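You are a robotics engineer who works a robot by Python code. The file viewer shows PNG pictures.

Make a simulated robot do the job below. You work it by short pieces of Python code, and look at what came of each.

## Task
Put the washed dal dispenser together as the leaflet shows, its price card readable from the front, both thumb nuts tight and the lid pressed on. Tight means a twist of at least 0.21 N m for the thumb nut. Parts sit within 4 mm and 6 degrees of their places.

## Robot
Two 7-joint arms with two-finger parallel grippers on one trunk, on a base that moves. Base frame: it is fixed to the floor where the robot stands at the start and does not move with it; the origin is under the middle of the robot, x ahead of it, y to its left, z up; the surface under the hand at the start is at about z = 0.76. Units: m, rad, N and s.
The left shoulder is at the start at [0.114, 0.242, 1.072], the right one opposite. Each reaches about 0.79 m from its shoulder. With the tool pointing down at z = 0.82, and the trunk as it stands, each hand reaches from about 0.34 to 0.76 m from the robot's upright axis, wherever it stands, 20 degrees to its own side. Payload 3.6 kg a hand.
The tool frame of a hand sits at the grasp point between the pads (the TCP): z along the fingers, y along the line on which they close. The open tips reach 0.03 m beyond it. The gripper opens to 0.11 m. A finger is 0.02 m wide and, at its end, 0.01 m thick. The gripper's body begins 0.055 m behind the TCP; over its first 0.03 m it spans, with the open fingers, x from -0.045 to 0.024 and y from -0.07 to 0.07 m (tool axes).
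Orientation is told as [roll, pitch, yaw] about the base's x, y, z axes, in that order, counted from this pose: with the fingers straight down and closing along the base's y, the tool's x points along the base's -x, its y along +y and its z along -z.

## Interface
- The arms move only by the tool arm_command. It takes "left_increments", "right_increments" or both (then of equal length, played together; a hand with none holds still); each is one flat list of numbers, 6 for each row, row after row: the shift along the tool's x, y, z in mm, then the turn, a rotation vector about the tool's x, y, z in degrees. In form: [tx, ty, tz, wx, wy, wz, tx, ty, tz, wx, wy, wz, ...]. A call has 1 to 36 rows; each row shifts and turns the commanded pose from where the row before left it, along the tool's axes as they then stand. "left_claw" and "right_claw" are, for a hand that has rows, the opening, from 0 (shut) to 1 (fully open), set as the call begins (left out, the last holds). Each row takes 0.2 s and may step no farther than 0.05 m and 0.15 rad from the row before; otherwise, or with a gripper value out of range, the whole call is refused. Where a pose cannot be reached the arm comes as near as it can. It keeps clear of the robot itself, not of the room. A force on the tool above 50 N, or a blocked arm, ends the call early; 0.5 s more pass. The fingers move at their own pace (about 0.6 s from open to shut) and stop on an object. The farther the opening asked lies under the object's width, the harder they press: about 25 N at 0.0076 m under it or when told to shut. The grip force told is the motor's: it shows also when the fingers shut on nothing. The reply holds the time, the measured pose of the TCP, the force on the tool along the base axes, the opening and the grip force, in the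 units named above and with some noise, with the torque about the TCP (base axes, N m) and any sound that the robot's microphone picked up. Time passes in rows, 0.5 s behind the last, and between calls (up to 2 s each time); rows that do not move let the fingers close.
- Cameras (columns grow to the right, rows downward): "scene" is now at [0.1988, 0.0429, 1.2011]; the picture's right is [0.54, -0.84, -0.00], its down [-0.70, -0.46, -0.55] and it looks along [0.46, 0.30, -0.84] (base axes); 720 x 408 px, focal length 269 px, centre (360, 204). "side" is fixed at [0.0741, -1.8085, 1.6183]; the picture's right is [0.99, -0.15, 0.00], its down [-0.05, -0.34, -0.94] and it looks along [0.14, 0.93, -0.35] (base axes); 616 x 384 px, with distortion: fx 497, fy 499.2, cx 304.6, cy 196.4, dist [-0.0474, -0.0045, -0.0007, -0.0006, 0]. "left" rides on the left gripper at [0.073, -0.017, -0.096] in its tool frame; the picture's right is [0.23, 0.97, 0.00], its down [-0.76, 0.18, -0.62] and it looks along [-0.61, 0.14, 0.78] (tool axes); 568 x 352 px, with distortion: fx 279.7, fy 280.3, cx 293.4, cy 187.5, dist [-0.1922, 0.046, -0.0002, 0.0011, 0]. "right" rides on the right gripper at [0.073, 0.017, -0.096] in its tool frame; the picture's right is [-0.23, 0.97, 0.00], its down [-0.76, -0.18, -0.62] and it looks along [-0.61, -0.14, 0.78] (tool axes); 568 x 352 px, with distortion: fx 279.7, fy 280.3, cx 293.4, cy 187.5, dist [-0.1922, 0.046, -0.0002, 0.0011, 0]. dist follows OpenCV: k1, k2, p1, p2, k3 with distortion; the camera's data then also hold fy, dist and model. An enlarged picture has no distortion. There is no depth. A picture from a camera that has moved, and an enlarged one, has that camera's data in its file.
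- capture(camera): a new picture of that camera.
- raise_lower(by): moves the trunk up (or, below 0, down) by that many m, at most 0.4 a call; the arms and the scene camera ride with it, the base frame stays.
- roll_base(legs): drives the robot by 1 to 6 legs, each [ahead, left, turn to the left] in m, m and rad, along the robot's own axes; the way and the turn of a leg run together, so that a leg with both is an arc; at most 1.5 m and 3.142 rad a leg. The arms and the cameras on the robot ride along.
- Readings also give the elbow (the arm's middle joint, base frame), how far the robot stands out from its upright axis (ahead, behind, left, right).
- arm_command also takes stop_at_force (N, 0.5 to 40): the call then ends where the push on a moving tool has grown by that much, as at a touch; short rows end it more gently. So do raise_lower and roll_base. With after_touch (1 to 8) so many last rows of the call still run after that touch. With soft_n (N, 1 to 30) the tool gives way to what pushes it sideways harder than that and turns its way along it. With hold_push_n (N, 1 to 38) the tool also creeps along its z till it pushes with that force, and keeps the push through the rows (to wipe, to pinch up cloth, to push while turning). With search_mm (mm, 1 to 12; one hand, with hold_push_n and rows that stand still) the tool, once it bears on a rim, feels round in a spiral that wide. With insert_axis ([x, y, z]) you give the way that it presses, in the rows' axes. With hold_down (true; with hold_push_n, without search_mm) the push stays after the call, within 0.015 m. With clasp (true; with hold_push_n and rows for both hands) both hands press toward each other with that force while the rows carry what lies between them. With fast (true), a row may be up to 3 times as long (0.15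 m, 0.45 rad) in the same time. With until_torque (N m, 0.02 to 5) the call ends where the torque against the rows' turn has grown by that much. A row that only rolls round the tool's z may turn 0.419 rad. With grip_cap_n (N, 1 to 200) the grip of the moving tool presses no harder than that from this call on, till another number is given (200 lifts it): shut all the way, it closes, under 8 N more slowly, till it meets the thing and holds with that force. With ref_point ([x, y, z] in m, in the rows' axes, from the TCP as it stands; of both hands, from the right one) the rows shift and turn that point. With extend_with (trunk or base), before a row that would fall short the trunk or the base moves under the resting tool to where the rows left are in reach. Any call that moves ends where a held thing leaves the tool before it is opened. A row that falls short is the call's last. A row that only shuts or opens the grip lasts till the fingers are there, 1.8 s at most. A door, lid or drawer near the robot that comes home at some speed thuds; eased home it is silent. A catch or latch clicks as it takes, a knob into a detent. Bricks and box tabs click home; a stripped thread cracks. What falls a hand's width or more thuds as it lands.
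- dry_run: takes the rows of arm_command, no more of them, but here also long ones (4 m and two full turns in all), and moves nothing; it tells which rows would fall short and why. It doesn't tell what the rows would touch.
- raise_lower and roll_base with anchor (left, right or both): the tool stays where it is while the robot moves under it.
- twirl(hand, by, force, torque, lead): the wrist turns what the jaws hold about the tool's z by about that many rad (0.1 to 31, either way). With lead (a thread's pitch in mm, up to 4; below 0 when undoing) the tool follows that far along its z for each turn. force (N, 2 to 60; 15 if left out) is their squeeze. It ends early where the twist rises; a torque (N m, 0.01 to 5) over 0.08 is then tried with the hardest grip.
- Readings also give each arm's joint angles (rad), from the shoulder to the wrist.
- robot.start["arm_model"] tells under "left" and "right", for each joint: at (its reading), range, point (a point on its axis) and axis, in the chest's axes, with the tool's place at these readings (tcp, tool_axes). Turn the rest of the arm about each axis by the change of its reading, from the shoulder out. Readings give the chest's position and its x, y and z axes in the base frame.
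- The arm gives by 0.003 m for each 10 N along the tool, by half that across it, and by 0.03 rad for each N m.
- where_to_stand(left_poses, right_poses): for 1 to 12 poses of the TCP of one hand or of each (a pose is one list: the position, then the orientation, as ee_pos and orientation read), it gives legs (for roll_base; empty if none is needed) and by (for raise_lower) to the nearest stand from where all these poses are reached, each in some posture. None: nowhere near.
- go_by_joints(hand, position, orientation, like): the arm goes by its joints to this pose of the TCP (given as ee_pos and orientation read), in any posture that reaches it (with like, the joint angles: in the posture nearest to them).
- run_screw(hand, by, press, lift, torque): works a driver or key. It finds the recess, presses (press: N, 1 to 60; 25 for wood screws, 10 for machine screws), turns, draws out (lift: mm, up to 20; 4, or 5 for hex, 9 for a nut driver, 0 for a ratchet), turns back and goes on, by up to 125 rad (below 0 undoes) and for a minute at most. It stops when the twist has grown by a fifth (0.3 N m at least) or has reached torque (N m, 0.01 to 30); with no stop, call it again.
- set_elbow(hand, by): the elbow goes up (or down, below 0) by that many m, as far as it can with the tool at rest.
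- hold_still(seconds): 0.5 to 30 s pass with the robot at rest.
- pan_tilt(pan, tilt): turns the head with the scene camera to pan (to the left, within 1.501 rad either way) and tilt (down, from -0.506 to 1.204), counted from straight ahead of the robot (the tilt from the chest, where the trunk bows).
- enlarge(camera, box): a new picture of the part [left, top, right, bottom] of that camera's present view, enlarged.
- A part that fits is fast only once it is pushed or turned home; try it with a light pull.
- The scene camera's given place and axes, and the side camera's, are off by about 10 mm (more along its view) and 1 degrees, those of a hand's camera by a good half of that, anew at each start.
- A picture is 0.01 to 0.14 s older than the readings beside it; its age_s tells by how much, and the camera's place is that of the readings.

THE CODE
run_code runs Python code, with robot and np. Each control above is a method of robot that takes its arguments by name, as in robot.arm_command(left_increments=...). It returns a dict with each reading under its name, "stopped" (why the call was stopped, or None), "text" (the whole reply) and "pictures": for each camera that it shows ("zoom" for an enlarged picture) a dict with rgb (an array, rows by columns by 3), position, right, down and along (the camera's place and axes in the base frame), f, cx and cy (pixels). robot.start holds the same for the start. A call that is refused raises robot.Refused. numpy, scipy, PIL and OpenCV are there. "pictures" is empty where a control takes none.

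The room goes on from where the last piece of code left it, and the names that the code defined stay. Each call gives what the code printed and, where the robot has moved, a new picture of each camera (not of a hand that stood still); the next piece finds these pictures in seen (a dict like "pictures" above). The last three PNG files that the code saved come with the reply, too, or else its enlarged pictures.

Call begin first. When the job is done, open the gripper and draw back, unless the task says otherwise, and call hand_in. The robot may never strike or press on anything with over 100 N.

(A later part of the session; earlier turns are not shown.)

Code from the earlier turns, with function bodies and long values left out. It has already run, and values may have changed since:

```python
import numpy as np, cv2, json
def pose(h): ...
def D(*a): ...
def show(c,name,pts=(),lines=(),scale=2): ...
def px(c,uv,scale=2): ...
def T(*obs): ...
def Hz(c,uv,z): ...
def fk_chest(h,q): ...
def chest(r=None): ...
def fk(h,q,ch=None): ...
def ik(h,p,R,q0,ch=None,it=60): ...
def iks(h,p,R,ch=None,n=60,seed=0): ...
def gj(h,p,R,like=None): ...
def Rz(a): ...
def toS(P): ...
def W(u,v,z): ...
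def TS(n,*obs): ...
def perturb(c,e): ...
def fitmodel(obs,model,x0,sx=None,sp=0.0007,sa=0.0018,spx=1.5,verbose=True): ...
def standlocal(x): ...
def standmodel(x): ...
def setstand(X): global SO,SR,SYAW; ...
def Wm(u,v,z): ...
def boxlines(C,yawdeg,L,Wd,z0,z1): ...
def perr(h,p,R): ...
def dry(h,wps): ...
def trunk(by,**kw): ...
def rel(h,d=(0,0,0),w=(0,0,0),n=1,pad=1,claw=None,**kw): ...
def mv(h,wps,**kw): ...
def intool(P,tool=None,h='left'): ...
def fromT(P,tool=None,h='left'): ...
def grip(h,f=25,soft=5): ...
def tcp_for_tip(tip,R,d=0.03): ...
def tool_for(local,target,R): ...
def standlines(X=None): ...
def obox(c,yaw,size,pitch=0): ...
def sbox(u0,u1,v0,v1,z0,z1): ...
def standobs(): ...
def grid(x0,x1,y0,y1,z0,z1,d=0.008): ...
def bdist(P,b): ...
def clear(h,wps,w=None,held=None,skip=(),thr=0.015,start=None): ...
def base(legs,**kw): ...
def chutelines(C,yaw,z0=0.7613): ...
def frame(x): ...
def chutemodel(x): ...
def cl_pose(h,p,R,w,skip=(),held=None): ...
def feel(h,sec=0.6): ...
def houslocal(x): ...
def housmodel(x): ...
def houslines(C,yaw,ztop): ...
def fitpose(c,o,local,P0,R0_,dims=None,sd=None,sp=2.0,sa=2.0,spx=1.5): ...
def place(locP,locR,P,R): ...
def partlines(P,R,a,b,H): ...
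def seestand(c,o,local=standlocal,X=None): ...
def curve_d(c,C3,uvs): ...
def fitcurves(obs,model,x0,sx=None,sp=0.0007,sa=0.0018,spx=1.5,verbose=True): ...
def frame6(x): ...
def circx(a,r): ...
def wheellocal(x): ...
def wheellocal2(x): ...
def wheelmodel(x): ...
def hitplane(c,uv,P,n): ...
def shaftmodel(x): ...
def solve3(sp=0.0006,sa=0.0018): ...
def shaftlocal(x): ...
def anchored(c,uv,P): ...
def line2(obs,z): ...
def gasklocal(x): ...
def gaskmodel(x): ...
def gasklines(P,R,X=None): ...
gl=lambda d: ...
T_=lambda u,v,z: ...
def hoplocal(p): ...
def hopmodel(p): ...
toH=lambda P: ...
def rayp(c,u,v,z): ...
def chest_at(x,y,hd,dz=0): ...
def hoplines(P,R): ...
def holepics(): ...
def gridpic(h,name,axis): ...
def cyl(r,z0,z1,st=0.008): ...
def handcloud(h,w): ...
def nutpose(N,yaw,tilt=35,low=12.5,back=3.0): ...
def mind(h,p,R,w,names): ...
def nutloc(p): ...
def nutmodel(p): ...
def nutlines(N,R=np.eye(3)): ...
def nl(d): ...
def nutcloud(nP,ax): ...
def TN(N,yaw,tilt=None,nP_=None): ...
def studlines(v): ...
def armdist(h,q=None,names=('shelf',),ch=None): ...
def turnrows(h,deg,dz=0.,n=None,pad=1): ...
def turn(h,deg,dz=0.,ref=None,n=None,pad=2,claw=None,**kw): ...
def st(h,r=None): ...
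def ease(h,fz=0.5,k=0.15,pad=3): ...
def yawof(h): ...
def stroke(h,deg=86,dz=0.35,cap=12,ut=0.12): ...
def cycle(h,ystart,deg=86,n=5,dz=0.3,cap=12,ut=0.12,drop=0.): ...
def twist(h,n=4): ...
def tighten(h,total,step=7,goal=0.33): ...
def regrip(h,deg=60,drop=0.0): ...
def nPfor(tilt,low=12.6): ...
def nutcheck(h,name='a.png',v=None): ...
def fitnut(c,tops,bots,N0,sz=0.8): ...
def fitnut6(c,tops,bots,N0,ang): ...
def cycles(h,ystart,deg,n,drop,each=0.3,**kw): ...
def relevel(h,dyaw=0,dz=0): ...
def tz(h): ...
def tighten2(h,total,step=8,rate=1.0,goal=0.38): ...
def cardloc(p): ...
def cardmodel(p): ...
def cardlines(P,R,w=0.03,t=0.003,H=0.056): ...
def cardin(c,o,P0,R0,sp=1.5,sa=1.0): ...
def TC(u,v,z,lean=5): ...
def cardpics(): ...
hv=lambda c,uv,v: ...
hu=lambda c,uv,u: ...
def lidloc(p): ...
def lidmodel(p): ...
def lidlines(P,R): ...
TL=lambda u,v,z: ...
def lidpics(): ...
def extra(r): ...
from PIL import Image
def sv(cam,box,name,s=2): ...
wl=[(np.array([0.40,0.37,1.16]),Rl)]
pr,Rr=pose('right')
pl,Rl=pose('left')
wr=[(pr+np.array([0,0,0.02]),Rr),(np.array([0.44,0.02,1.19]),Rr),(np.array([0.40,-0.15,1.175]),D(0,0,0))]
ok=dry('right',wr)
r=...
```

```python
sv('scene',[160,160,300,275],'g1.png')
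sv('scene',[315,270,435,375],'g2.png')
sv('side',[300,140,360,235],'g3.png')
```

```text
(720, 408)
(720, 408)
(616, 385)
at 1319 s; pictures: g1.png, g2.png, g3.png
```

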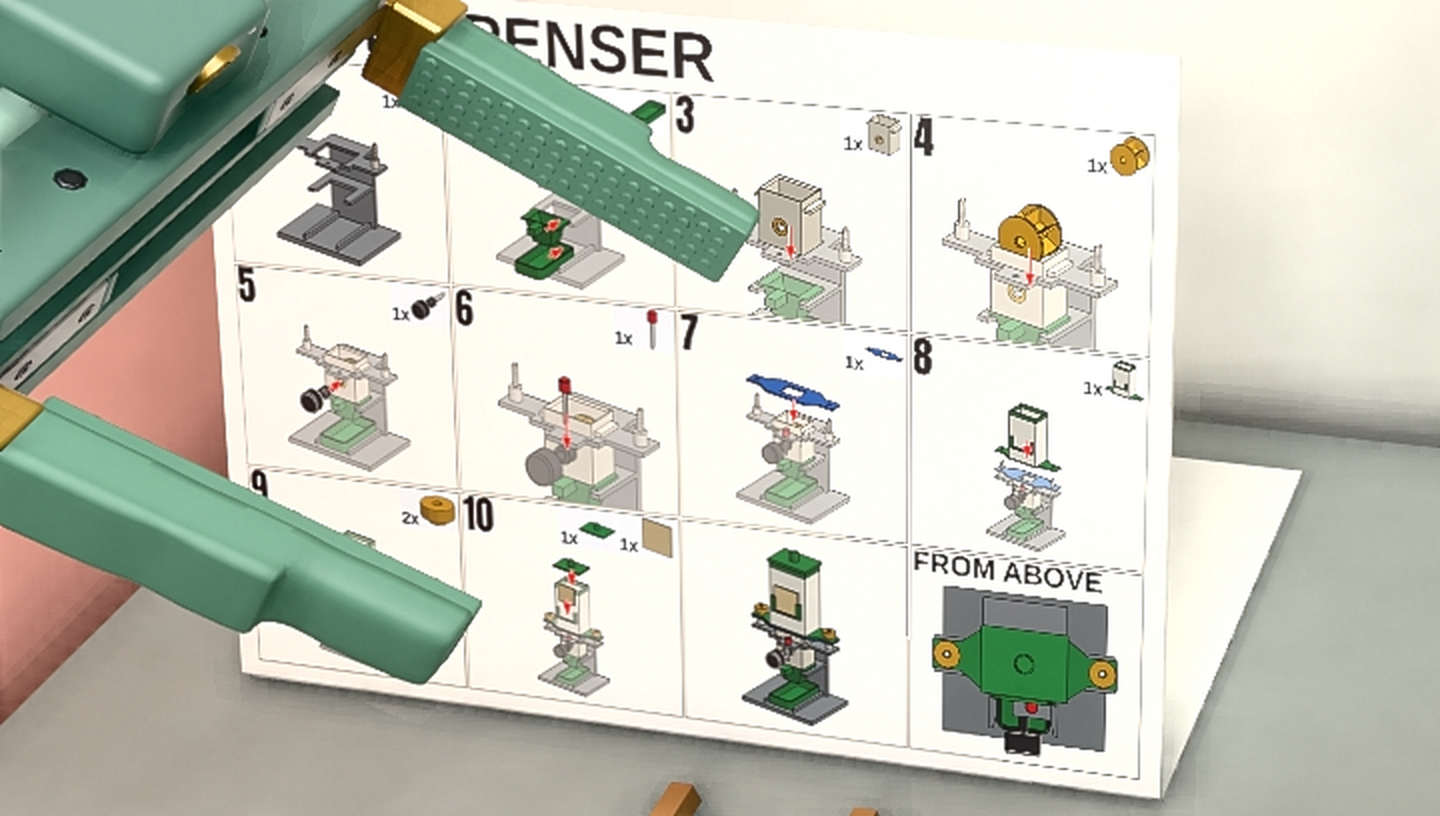

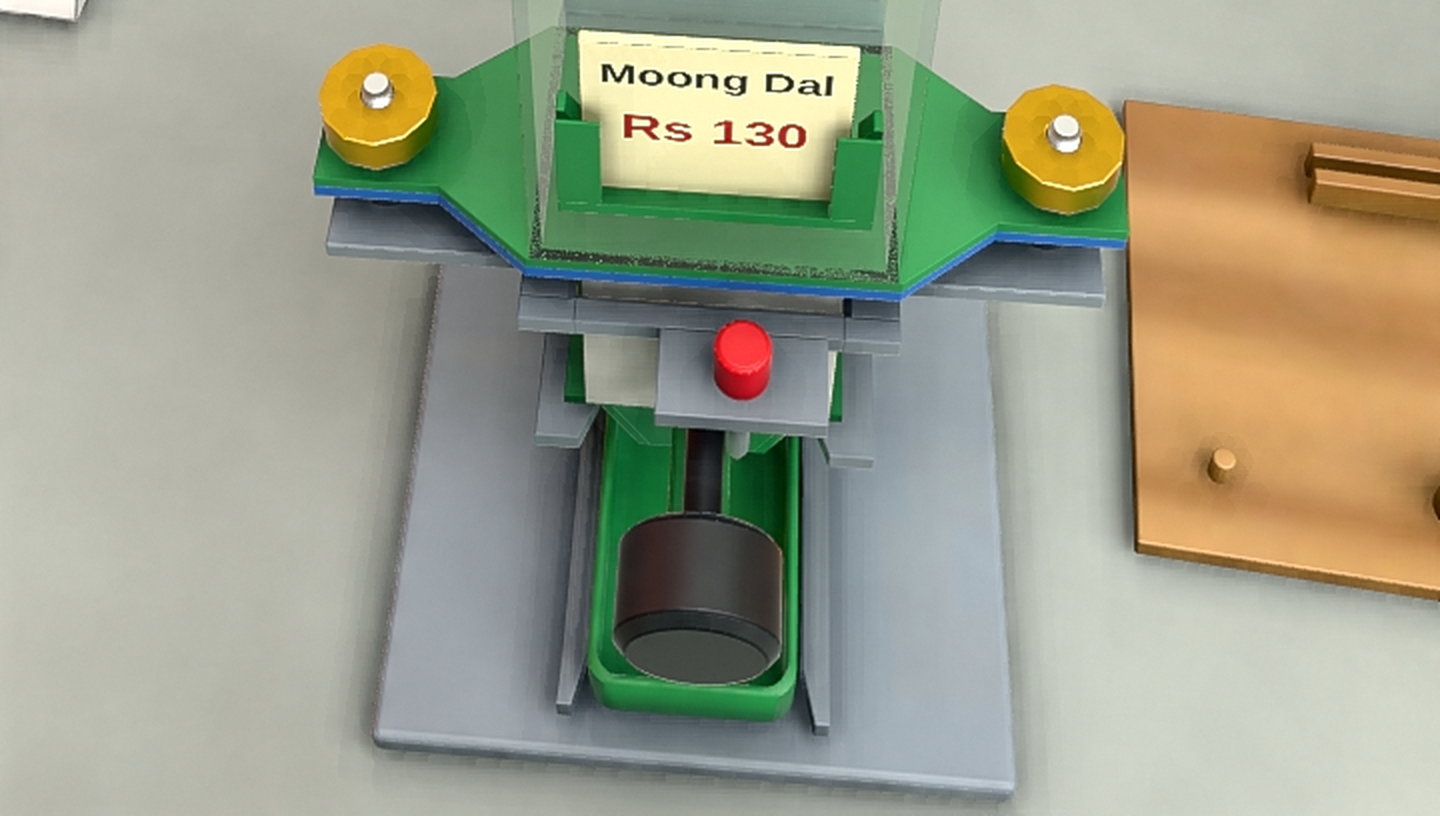

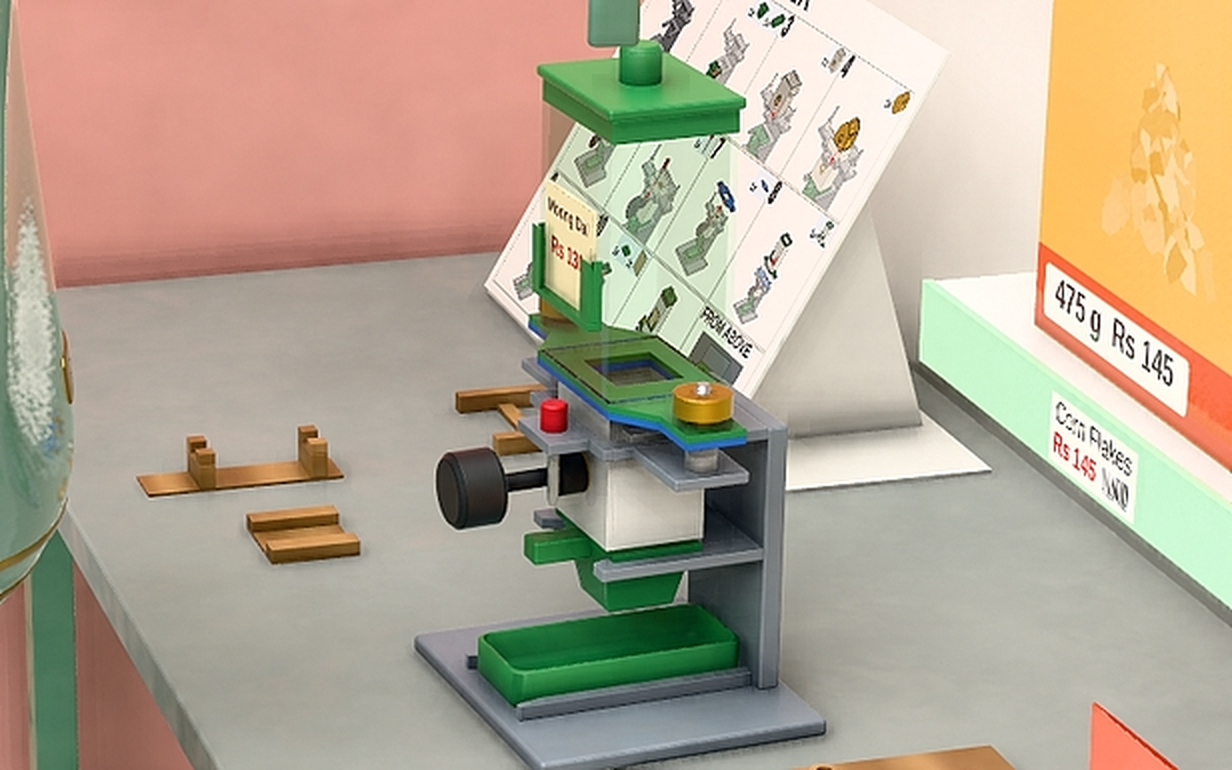

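Request:
hand_in()

```text
Handed in.
```

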